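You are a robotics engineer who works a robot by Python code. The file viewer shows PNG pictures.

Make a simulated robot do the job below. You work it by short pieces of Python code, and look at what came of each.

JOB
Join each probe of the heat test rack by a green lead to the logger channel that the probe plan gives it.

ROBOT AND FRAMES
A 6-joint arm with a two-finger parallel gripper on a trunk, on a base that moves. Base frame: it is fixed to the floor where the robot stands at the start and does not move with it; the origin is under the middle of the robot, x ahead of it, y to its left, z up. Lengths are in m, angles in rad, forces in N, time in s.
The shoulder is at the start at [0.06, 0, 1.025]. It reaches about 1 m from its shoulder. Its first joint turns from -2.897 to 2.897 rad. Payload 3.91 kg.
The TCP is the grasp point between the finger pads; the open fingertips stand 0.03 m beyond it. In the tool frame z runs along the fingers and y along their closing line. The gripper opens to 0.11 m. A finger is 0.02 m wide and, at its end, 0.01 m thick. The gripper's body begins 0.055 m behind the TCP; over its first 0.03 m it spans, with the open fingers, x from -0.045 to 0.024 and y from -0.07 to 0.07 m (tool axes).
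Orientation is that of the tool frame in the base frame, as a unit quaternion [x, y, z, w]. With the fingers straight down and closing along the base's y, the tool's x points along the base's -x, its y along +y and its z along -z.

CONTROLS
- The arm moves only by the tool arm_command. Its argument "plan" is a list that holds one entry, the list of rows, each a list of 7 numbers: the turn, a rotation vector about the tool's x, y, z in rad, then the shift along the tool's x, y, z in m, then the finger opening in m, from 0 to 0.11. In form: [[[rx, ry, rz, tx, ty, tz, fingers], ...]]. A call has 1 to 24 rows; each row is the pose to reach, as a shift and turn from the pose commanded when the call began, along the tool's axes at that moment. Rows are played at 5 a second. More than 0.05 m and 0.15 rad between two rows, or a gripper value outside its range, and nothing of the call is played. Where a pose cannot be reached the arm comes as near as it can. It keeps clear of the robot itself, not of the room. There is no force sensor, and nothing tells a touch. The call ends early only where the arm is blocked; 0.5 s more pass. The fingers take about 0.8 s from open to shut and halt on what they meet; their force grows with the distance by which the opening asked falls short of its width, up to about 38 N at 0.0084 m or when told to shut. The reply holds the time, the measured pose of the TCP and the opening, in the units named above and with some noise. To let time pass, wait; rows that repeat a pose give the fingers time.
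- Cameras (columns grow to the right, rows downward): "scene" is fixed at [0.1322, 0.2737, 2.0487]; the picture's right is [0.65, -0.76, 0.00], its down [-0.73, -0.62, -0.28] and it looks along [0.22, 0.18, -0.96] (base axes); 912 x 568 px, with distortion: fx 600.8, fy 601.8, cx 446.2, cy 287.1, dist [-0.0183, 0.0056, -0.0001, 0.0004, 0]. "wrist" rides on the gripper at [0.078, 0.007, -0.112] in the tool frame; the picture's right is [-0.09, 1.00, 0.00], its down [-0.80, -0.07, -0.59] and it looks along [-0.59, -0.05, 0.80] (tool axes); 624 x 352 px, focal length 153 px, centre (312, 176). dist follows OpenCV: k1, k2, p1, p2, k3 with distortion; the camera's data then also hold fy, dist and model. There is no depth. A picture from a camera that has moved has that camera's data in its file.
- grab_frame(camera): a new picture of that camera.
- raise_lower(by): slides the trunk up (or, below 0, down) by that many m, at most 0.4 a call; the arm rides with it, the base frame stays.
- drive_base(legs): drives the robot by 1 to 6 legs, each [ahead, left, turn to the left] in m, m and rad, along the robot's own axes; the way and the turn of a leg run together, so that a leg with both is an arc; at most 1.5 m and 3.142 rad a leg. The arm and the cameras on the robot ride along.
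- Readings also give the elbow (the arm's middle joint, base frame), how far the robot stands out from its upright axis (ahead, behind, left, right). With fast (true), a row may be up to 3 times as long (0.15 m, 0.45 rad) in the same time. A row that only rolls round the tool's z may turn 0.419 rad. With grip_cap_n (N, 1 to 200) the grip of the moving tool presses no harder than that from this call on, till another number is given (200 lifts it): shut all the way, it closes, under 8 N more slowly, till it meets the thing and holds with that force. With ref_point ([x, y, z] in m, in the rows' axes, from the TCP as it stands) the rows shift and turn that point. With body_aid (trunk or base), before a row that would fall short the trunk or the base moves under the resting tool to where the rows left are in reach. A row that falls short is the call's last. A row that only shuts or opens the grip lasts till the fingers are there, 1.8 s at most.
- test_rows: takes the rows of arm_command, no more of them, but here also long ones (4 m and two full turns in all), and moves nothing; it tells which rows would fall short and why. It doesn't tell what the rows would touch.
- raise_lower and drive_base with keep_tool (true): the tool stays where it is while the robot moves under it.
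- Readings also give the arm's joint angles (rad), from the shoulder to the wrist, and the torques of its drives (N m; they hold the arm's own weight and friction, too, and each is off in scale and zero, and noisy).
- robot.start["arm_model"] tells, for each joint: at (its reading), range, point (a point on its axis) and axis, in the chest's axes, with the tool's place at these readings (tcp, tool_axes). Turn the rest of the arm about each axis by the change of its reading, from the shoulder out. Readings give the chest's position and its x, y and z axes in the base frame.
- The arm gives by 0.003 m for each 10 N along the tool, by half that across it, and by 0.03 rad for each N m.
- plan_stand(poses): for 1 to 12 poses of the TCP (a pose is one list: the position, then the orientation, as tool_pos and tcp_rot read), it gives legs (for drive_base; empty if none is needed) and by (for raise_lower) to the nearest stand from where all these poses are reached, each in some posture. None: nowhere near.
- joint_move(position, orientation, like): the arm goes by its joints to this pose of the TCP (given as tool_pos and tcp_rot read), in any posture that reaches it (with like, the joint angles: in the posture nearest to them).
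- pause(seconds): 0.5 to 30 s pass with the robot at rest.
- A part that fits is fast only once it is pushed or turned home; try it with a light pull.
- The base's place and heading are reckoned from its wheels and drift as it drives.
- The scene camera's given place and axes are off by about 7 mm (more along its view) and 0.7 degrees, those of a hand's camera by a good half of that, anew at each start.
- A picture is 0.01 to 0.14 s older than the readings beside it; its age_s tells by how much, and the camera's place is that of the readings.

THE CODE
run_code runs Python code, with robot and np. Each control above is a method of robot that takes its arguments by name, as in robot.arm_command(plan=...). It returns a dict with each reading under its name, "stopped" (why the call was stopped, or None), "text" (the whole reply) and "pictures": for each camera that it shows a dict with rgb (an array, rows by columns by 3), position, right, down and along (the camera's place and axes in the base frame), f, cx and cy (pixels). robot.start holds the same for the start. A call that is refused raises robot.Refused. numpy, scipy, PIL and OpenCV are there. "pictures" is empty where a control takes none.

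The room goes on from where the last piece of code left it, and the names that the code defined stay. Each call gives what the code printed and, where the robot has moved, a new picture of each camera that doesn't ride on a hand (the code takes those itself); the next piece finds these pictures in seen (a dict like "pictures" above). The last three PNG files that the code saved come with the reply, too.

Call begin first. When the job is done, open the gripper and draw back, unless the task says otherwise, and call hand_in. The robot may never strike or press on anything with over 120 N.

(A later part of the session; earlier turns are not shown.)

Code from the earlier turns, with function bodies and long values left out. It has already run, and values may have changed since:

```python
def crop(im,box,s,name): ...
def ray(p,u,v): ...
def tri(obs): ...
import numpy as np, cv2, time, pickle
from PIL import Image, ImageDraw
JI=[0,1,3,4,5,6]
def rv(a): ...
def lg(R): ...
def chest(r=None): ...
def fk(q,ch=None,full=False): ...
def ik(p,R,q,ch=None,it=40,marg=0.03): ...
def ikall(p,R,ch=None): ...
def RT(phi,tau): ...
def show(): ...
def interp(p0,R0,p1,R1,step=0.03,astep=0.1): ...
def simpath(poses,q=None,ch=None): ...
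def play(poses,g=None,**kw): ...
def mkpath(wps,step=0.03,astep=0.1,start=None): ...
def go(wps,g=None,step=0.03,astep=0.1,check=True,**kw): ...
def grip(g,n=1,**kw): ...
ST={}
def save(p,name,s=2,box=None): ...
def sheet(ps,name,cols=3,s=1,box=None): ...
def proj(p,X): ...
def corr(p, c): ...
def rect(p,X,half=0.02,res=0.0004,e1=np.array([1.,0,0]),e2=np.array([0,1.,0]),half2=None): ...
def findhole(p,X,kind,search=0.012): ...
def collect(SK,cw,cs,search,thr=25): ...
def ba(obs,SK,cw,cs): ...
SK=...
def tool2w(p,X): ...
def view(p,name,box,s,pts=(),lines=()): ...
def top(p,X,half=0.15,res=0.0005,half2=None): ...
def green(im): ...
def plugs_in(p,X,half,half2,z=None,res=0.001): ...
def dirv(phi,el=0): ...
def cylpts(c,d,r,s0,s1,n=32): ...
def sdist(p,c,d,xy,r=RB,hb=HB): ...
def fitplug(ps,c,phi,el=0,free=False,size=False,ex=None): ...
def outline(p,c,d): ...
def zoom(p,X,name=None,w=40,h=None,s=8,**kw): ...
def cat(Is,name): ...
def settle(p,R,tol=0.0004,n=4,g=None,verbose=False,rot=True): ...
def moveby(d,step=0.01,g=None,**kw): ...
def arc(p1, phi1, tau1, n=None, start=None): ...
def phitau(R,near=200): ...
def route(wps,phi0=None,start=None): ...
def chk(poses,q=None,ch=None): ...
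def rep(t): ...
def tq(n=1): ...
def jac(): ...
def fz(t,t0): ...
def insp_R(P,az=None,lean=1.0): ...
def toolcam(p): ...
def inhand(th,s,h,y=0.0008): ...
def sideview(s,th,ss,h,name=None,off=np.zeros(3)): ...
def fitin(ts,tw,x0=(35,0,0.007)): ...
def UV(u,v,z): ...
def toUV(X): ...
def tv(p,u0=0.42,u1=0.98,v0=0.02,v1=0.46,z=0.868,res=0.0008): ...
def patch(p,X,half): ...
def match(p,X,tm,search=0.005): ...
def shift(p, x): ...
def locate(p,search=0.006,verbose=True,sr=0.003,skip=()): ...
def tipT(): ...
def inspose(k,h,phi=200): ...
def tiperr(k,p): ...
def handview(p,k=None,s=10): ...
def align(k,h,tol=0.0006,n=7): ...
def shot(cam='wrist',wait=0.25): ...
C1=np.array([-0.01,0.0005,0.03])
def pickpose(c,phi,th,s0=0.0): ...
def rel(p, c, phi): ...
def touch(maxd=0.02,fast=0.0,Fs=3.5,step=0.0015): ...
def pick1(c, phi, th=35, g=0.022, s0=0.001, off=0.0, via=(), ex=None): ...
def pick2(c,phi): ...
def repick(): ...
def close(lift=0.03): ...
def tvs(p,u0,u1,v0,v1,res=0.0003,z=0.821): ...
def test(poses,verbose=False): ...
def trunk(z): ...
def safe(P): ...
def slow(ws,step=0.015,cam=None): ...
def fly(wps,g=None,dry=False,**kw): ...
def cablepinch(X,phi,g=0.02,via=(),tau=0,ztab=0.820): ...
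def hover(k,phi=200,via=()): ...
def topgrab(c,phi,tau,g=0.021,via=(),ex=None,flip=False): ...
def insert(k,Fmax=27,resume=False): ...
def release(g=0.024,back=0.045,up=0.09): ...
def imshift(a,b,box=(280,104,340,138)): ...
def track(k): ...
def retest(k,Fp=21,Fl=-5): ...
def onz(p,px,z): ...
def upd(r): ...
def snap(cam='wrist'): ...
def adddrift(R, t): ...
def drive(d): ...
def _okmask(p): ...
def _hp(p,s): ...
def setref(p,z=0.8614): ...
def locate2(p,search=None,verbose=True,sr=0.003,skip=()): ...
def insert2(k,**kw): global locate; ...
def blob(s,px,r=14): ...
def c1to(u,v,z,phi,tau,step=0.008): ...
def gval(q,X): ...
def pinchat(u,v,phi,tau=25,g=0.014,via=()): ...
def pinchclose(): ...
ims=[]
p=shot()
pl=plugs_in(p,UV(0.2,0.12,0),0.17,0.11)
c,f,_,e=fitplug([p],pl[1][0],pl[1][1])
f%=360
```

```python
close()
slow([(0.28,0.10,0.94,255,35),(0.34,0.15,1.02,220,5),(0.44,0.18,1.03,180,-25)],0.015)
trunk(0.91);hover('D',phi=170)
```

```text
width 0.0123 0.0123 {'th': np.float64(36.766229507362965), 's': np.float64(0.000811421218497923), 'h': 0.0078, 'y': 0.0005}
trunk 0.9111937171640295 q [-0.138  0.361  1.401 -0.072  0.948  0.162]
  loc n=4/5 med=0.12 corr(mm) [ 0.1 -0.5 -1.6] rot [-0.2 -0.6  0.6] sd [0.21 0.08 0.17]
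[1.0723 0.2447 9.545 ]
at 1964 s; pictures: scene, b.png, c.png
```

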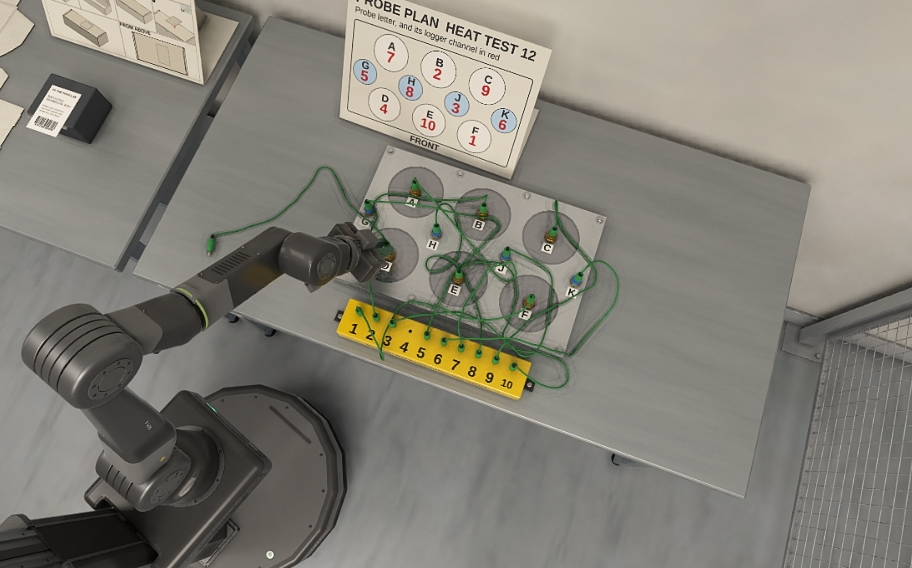

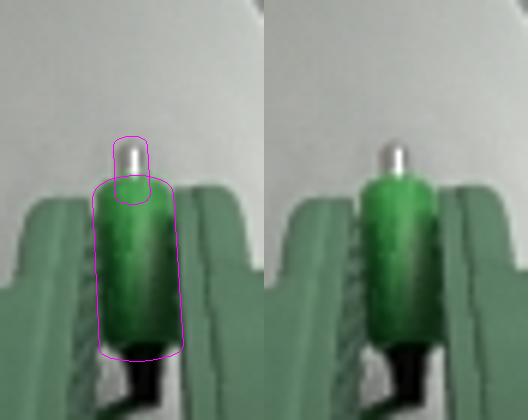

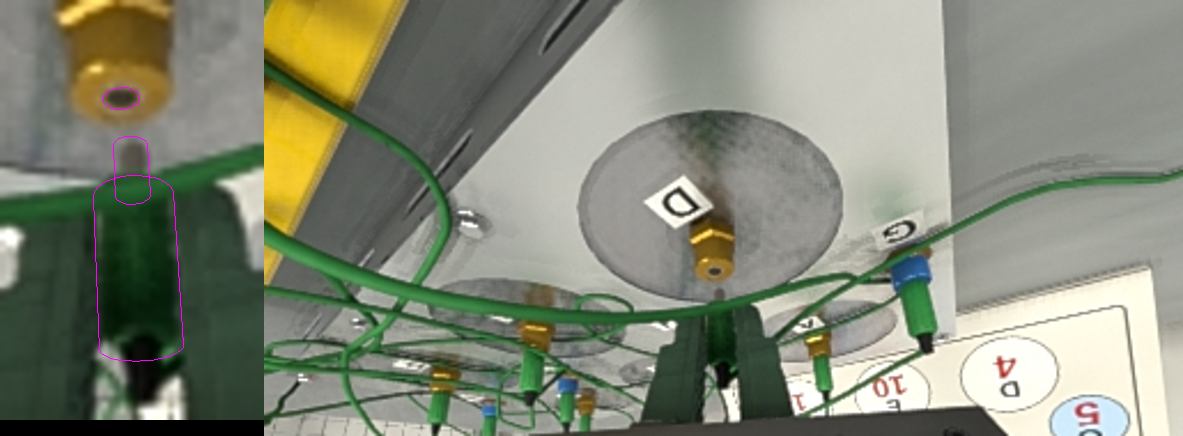

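```python
p=locate(shot());setref(p);insert2('D')
```

```text
loc n=4/5 med=0.11 corr(mm) [ 0.1 -0.5 -1.5] rot [-0.1 -0.6  0.7] sd [0.21 0.08 0.17]
ref pts 3401
  loc2 n=3396 cc=1.00 [ 0.1 -0.5 -1.5] [ 0.  -0.3  0.7]
  align [1.1 0.2 9.5]
  align [-0.5  0.9  2.9]
  align [-0.6  0.3  3.9]
  align [1.  0.7 4.3]
  align [-0.3  0.3  3.5]
  push [(0.5, -0.3, 1.6, -0.3), (-0.3, -0.4, 0.2, -0.0), (-0.3, -0.4, -0.8, 2.2), (-0.3, -0.5, -2.0, 5.0), (-0.3, -0.4, -3.3, 8.4), (-0.3, -0.4, -4.1, 9.5), (-0.2, -0.4, -4.7, 12.4), (-0.2, -0.3, -8.2, 8.9), (-0.2, -0.3, -8.8, 11.9), (-0.2, -0.3, -8.7, 17.4)]
  pull [6.4, 3.2, 0.4, -1.1, -3.3] tip [-0.2 -0.4 -8.7]
at 1984 s; pictures: scene, c.png
```

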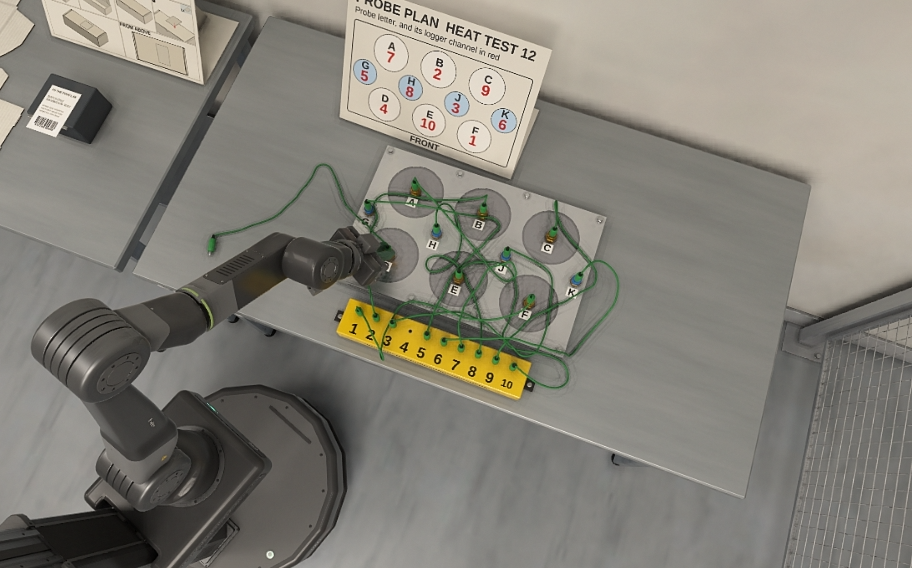

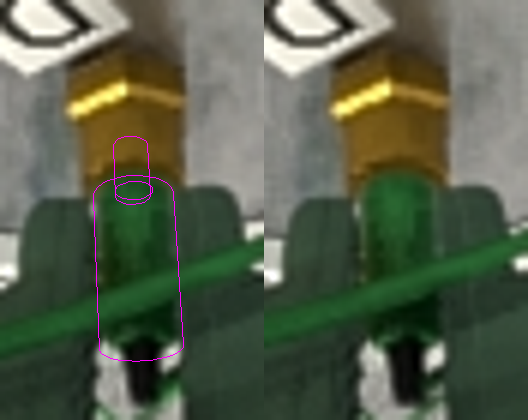

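```python
release(0.022)
fly([(UV(0.32,0.17,1.04),195,0)]);trunk(1.02)
fly([(UV(0.16,0.17,0.98),215,20)],g=0.05);p=shot();save(p,'a.png',2)
pl=plugs_in(p,UV(0.17,0.12,0),0.1,0.1);print([(toUV(c),round(f),a) for c,f,a in pl])
c,f,_,e=fitplug([p],pl[0][0],pl[0][1]);f%=360;print(toUV(c),f,e,[q[JI].round(2) for q in ikall(*pickpose(c,f,37))])
```

```text
trunk 1.0191937171640295 q [-0.344  0.546  1.374  0.     1.22   0.084]
[(array([0.1395, 0.1129, 0.826 ]), -143, np.float64(337.0))]
[0.1398 0.1121 0.826 ] 215.4788889457624 0.060187937747098144 [array([-0.71,  1.19,  1.02,  0.07,  1.85,  0.07])]
at 1995 s; pictures: scene, b.png, a.png
```

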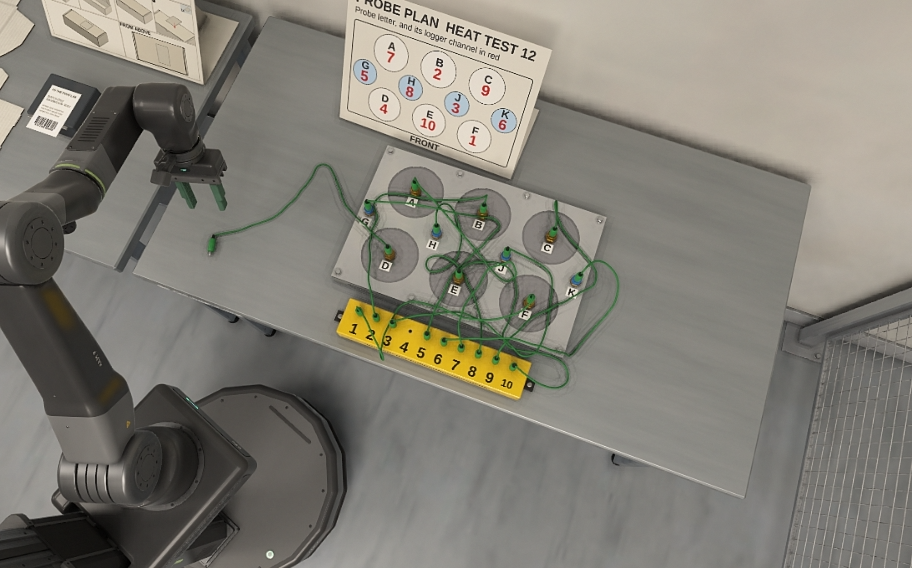

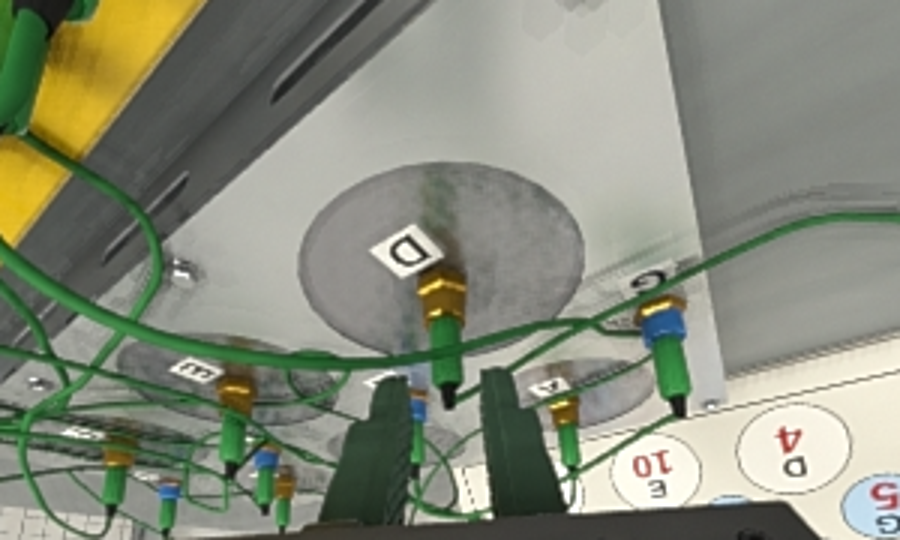

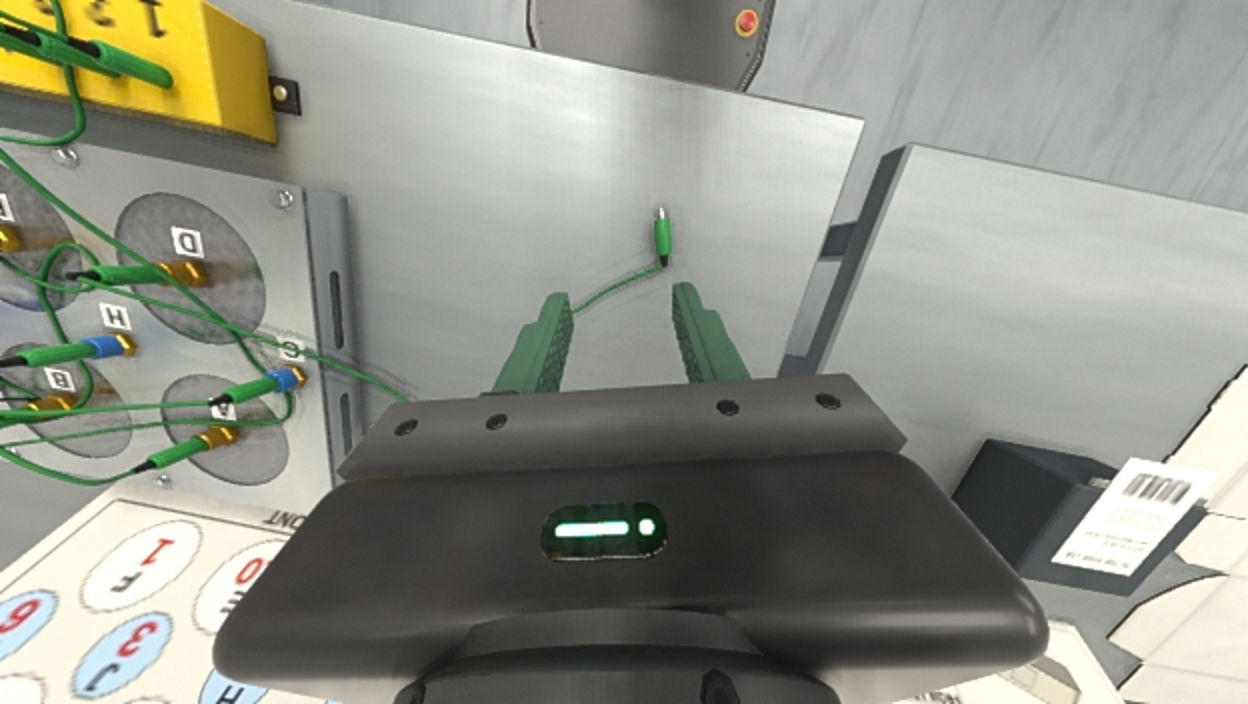

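```python
trunk(1.06)
pick1(c,f,th=37,g=0.022,s0=0.003)
```

```text
trunk 1.0579937171640295 q [-0.656  0.822  1.237  0.009  1.433  0.045]
  seen [0.1586 0.9479 0.826 ] 215.6 rms 0.11 moved [ 1.9 -1.   0. ]
  touch [0.3, -0.3, 0.2, 0.4, 2.4, 5.9] c1z 0.8195
  at touch: along,side,up [1.2 0.5 7.8] dphi 0.3 rms 0.17
at 2007 s; pictures: scene, a.png
```

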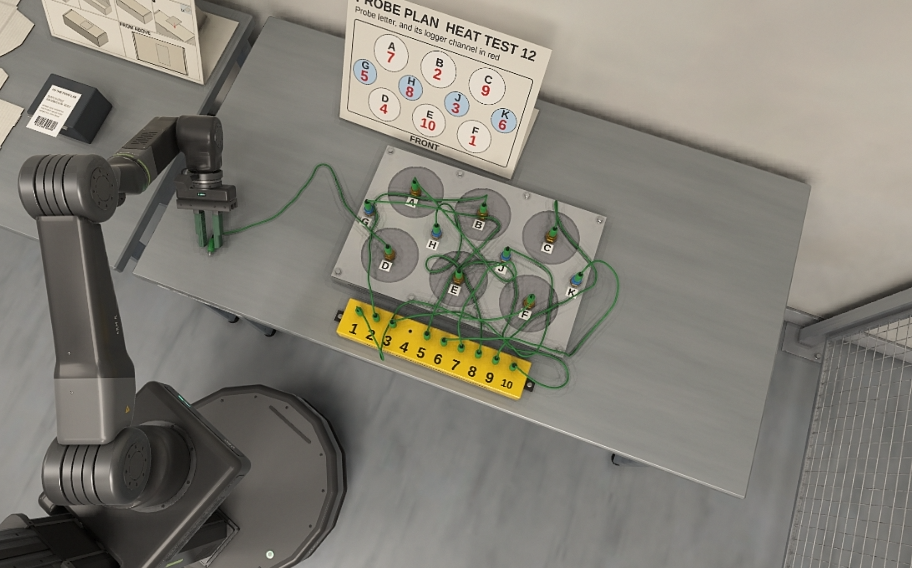

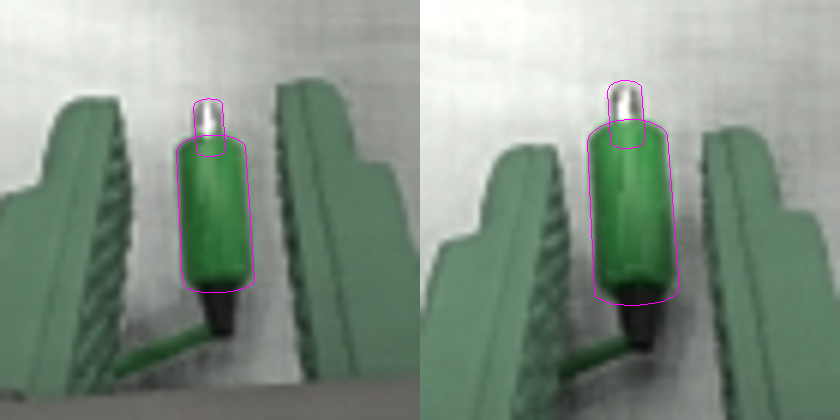

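```python
close()
slow([(0.17,0.15,0.93,215,35),(0.28,0.18,1.02,205,5),(0.45,0.19,1.05,200,-25),(0.60,0.18,1.04,200,-35)],0.015)
trunk(0.93)
slow([(0.62,0.10,1.02,200,-35)],0.012);p=shot();save(p,'a.png',2)
```

```text
width 0.0124 0.0124 {'th': np.float64(36.77404647636235), 's': np.float64(0.0011730089630079784), 'h': 0.0078, 'y': 0.0005}
trunk 0.9326937171640295 q [ 0.265  0.52   1.173  0.414  0.969 -0.77 ]
at 2024 s; pictures: scene, b.png, a.png
```

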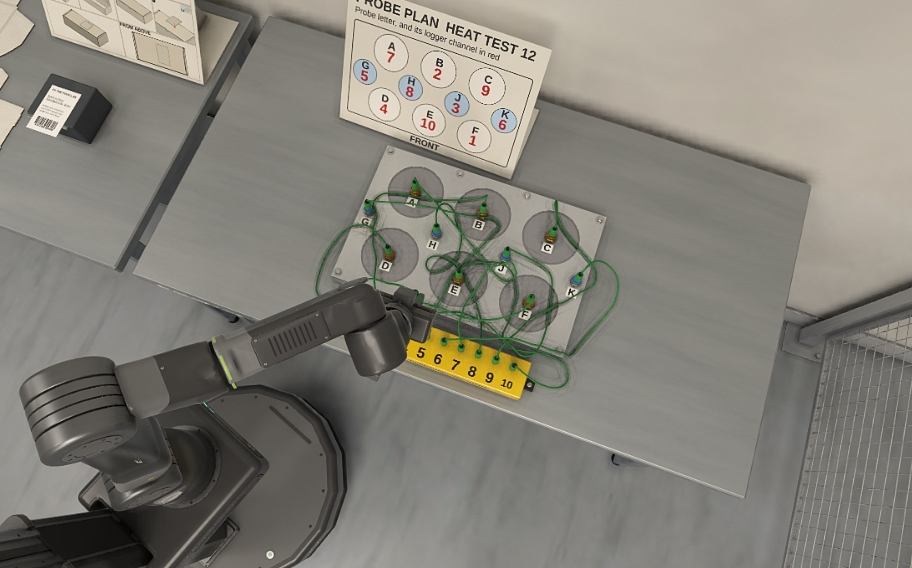

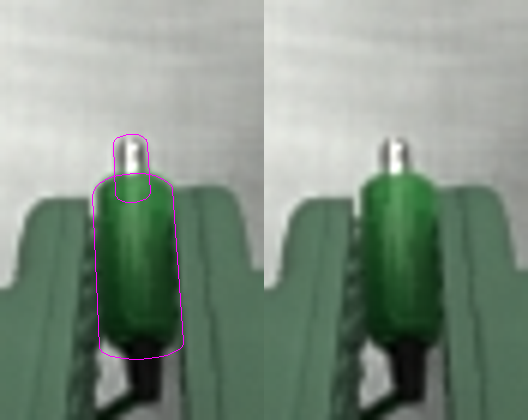

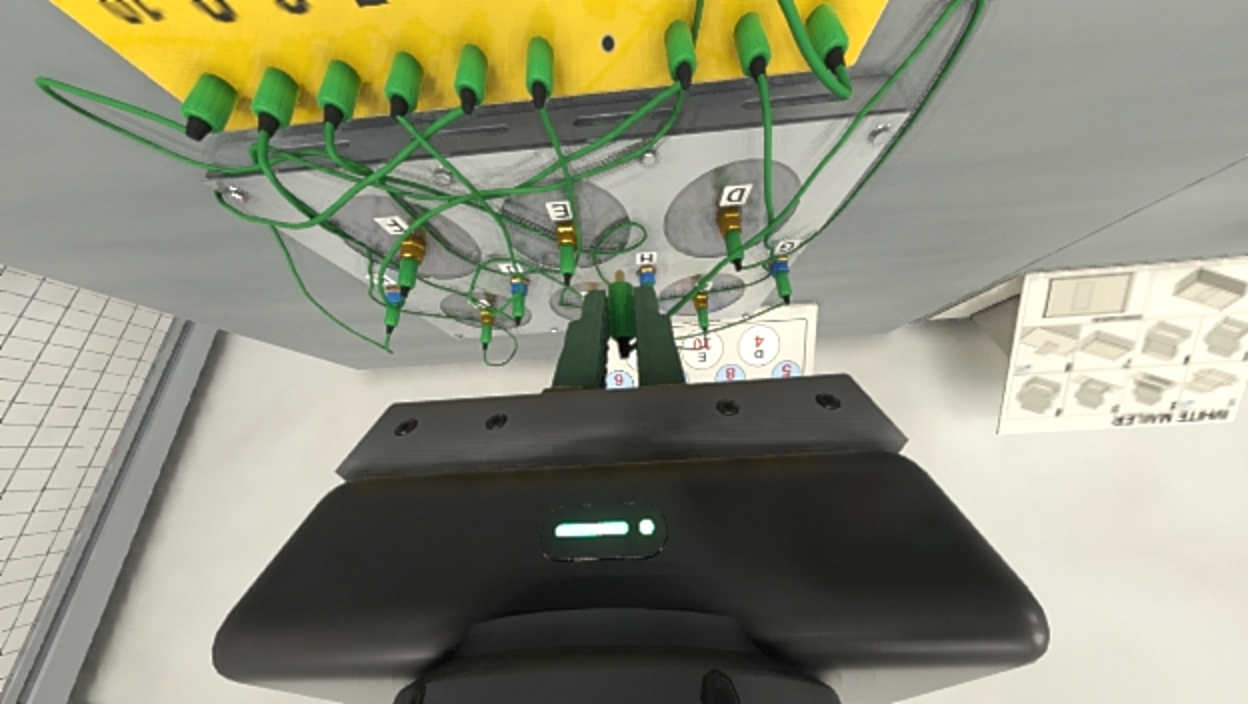

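```python
hover(4)
```

```text
loc n=10/10 med=0.06 corr(mm) [ 1.1 -0.5 -0.7] rot [-1.8 -0.2 -0.8] sd [0.08 0.05 0.12]
[1.9843 1.6596 8.1314]
at 2027 s; pictures: scene, c.png
```

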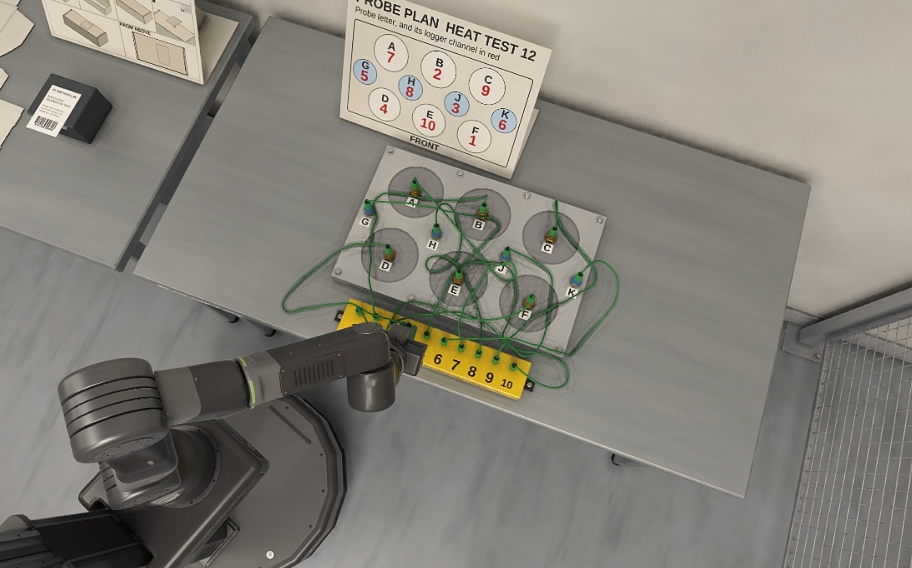

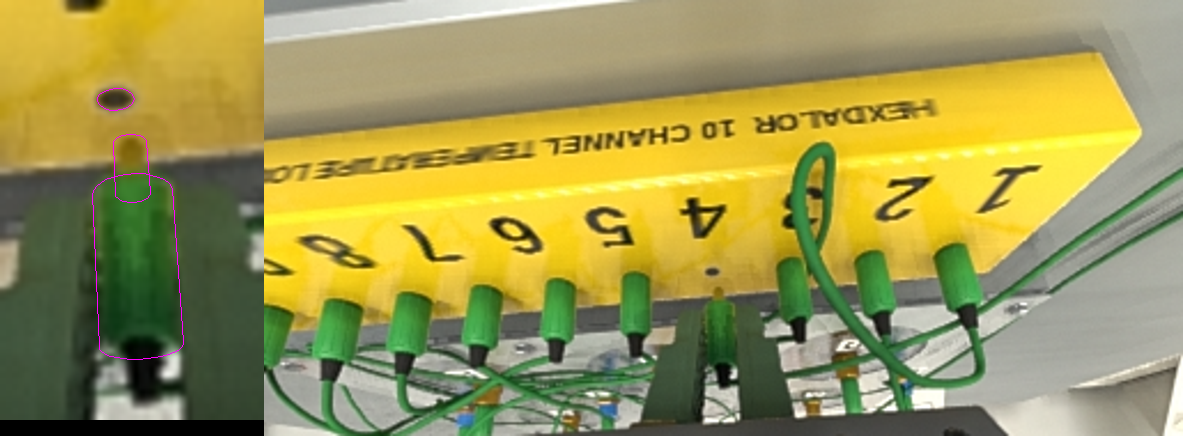

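```python
insert(4)
```

```text
loc n=10/10 med=0.06 corr(mm) [ 1.1 -0.5 -0.7] rot [-1.8 -0.2 -0.8] sd [0.08 0.05 0.12]
  align [2.  1.7 8.1]
  align [-0.   0.1  3.7]
  push [(-0.4, -0.8, 2.0, -0.2), (-0.2, -0.1, 0.2, 1.8), (-0.2, -0.1, -1.0, 3.2), (-0.3, -0.1, -2.2, 4.1), (-0.3, -0.1, -3.1, 5.4), (-0.3, -0.1, -3.9, 9.0), (-0.3, -0.1, -4.8, 11.7), (-0.3, -0.1, -7.6, 9.6), (-0.3, -0.1, -9.1, 11.8), (-0.3, -0.1, -9.1, 19.0)]
  pull [1.0, -1.8, -6.4] tip [-0.2 -0.2 -9. ]
at 2042 s; pictures: scene, c.png
```

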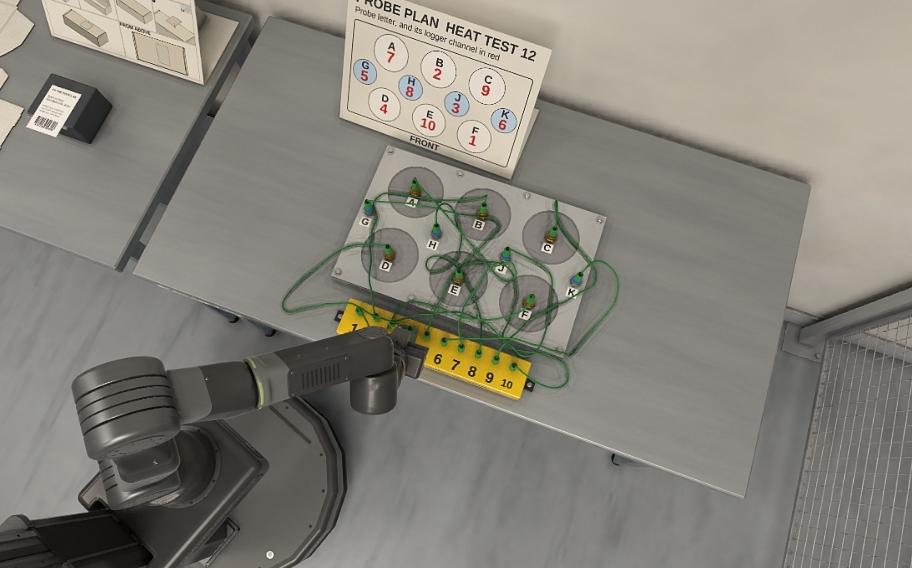

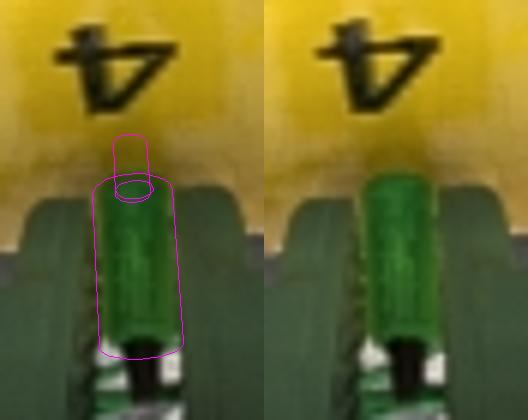

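```python
release(0.022)
def seat(q,k,s=5): return zoom(q,SK[k]+[0,0,0.010],None,17,26,s,lines=outline(q,SK[k]+[0,0,0.014],np.array([0,0,-1.]))[:1])
VW={}
for name,w in [('l1',(0.58,0.03,1.02,200,-25)),('l2',(0.76,0.03,1.02,200,-25))]:
    fly([(UV(*w[:3]),*w[3:])],g=0.09);VW[name]=locate(shot())
cat([seat(VW['l1' if k<6 else 'l2'],k,4.4) for k in range(1,11)],'a.png');save(VW['l2'],'c.png',2)
```

```text
loc n=11/11 med=0.07 corr(mm) [-0.7 -0.8 -0.1] rot [ 0.6 -0.8 -0.4] sd [0.2  0.22 0.28]
  loc n=10/10 med=0.06 corr(mm) [ 0.7  0.6 -1.8] rot [ 0.  -1.9 -0.8] sd [0.34 0.17 0.28]
at 2049 s; pictures: scene, b.png, a.png, c.png
```

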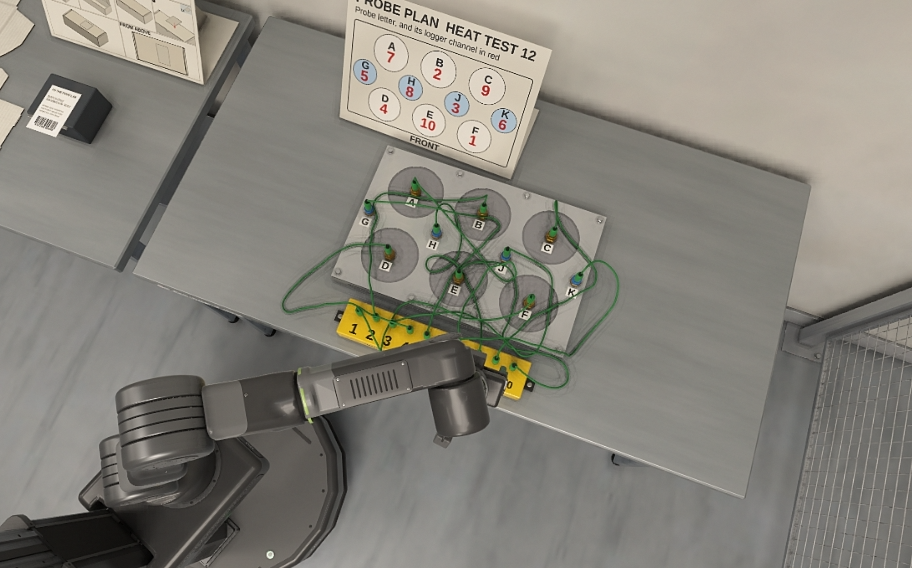

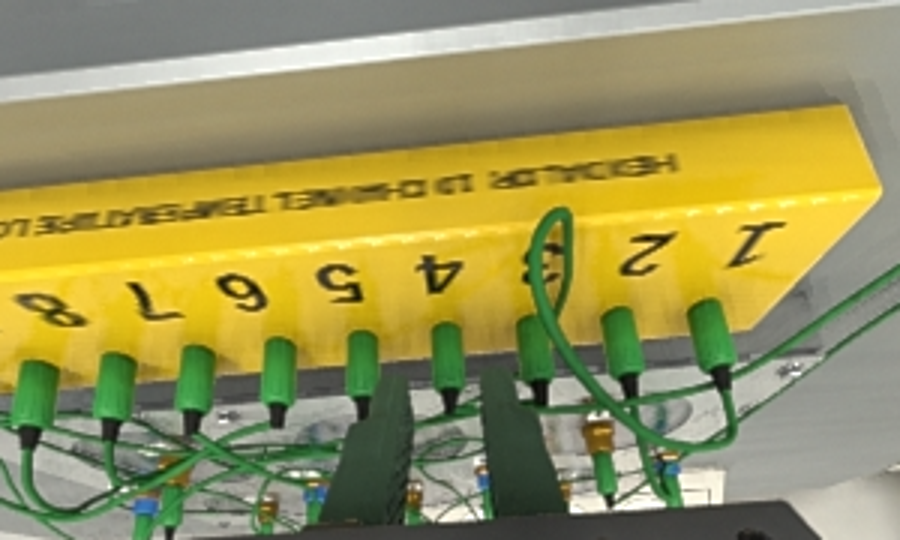

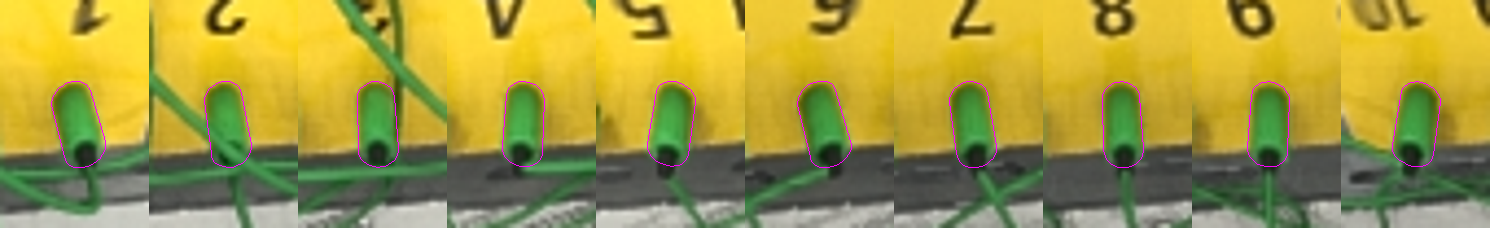

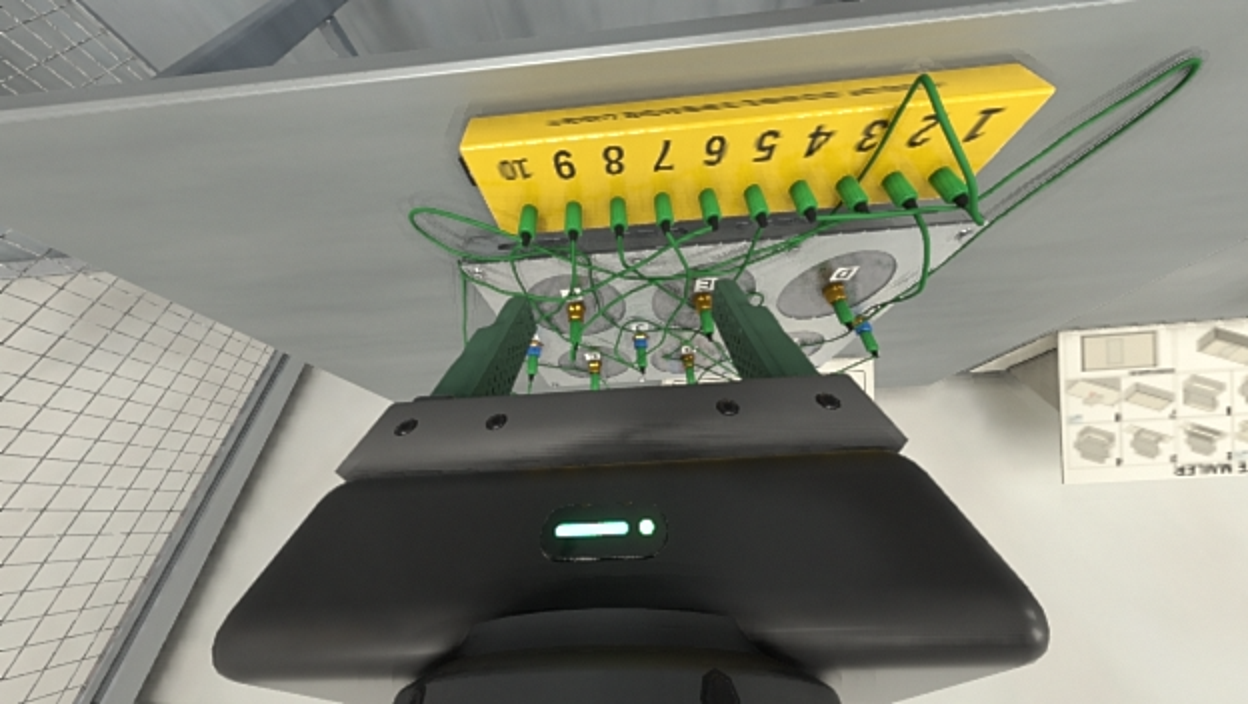

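```python
for name,w in [('r3',(0.83,0.20,1.04,185,-40)),('r2',(0.67,0.20,1.04,200,-40)),('r1',(0.50,0.20,1.04,200,-40))]:
    fly([(UV(*w[:3]),*w[3:])],g=0.11);VW[name]=locate(shot())
use=dict(A='r1',G='r1',D='r1',H='r1',B='r2',E='r2',J='r2',C='r3',F='r3',K='r3')
def seat2(q,k): 
    u,v=proj(q,SK[k]+[0,0,0.005]);return zoom(q,SK[k]+[0,0,0.005],None,22,30,6,lines=outline(q,SK[k]+[0,0,0.014],np.array([0,0,-1.]))[:1])
cat([seat2(VW[use[k]],k) for k in 'ABCDE'],'a.png');cat([seat2(VW[use[k]],k) for k in 'FGHJK'],'b.png');save(VW['r2'],'c.png',2)
```

```text
loc n=3/3 med=0.02 corr(mm) [-0.  -0.4 -2.2] rot [ 0.4  0.5 -0.3] sd [0.79 0.37 0.62]
  loc n=4/4 med=0.06 corr(mm) [-0.  -0.8 -0.5] rot [-0.7 -2.3 -0.1] sd [0.44 0.38 0.33]
  loc n=4/4 med=0.01 corr(mm) [ 0.5  0.8 -0.9] rot [-0.4 -0.  -0.4] sd [0.43 0.38 0.41]
at 2055 s; pictures: scene, a.png, b.png, c.png
```

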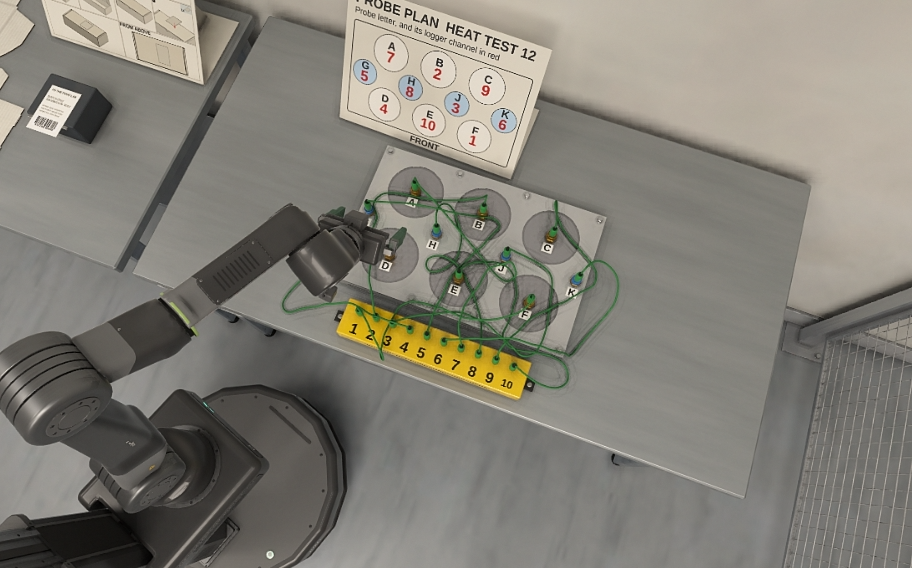

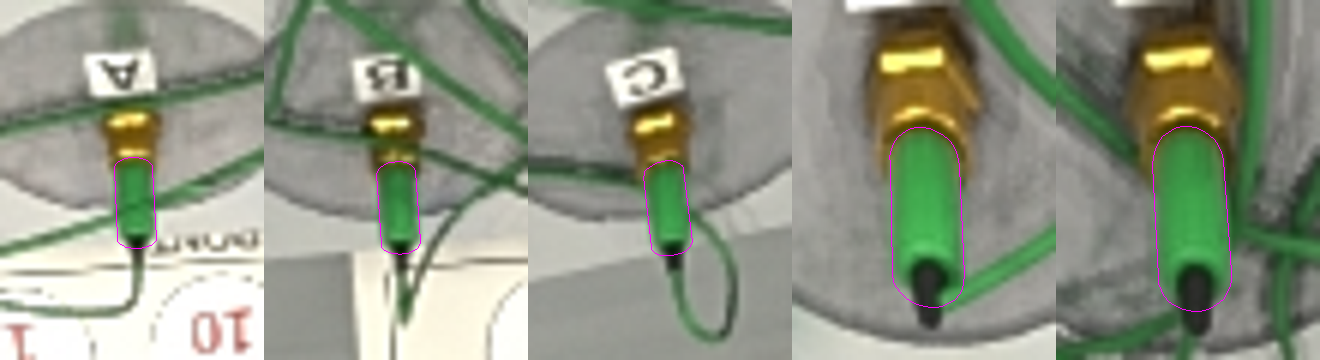

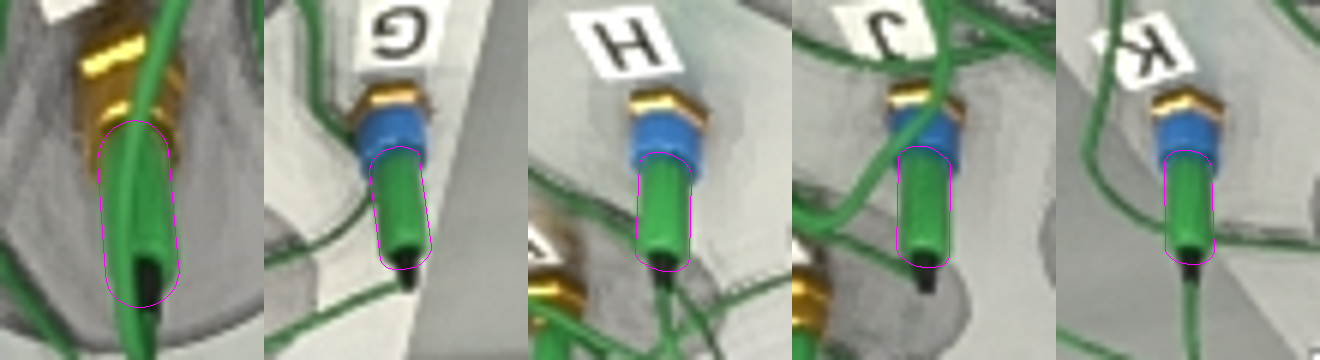

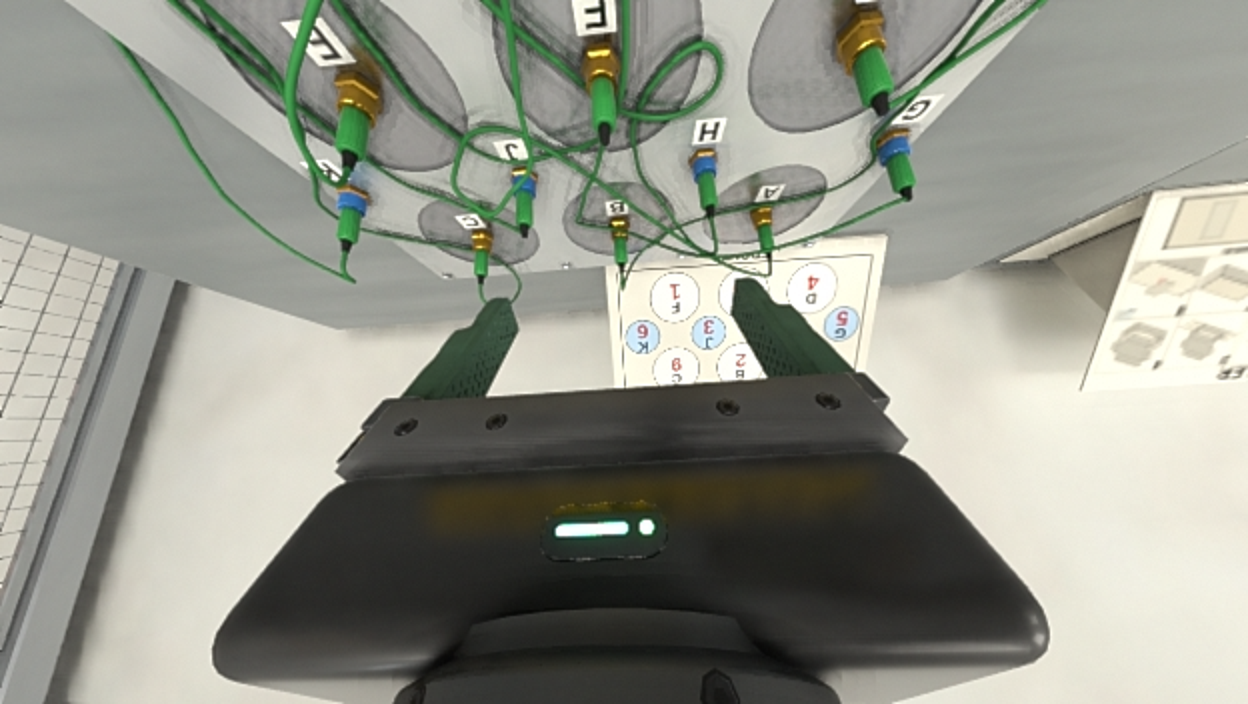

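```python
fly([(UV(0.45,0.18,1.12),200,-25)],g=0.11);trunk(1.03)
fly([(UV(0.15,0.12,1.20),200,-10)],g=0.11);upd(robot.pause(seconds=3));s=shot('scene')
a=robot.start['pictures']['scene']['rgb'];Image.fromarray(np.vstack([a,s['rgb']])).save('a.png')
zoom(s,UV(0.66,0.27,0.87),'b.png',200,200,3);show()
```

```text
trunk 1.0261937171640296 q [-0.052  0.403  1.382  0.155  0.939 -0.363]
t 2065.1 p [0.1666 0.9419 1.1996] w 0.1099 q [-0.744  0.262  0.     1.33  -0.068  1.388  0.401] tq [-0.42, -17.14, -0.21, -11.17, -1.1, -0.07, -0.01]
at 2065 s; pictures: scene, a.png, b.png
```

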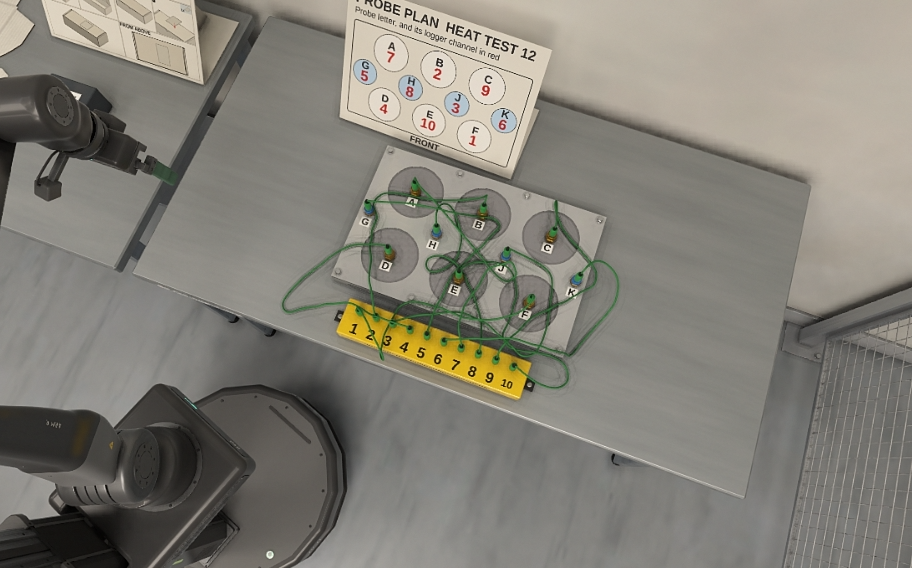

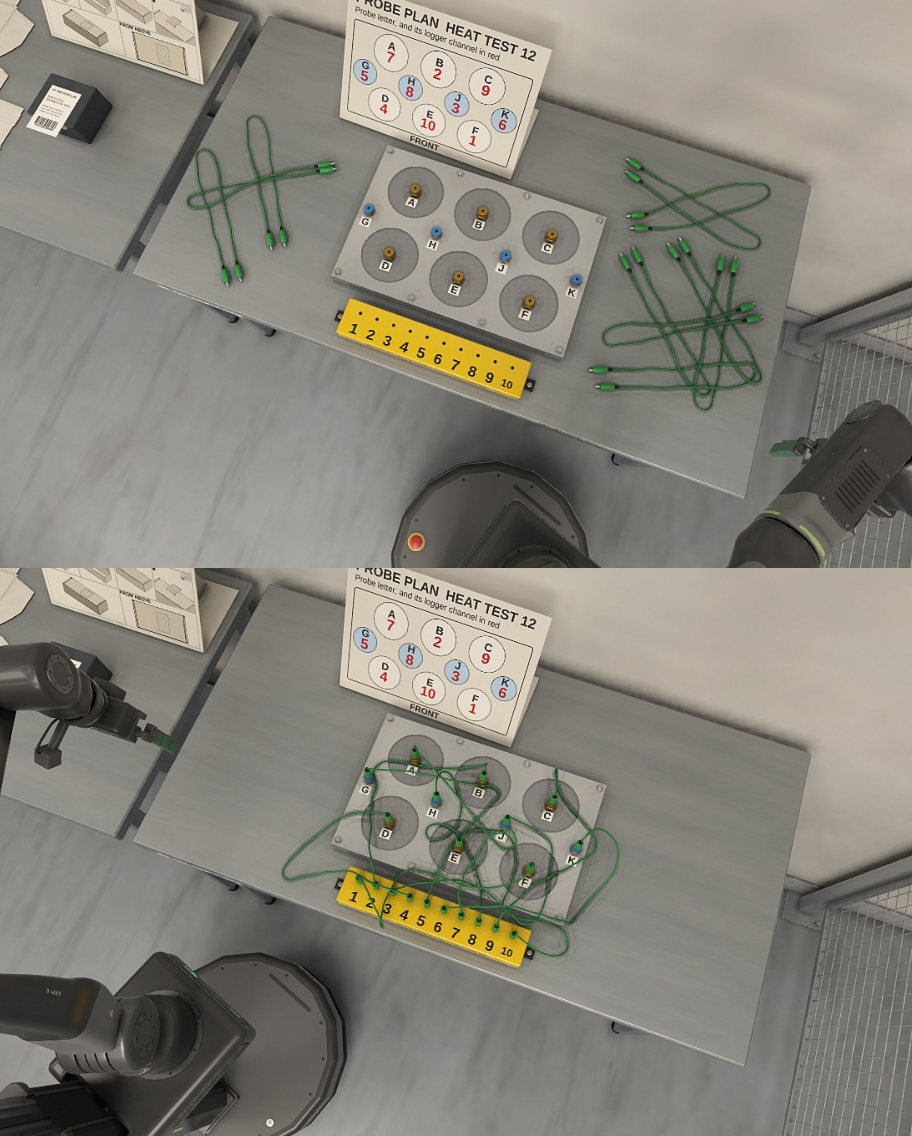

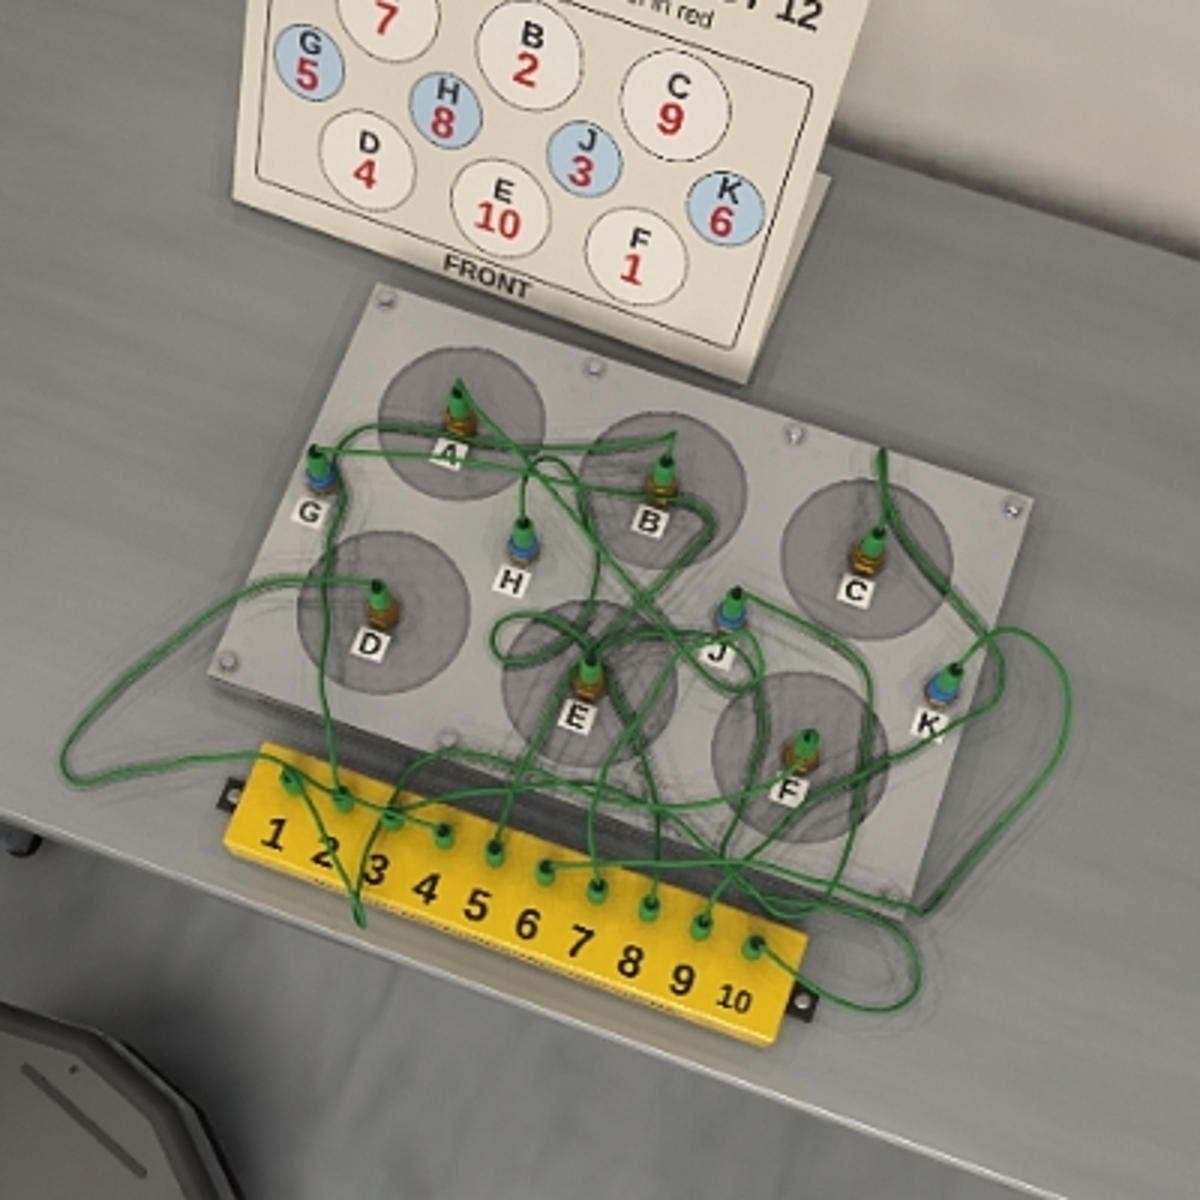

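Request:
hand_in()

```text
Handed in.
```

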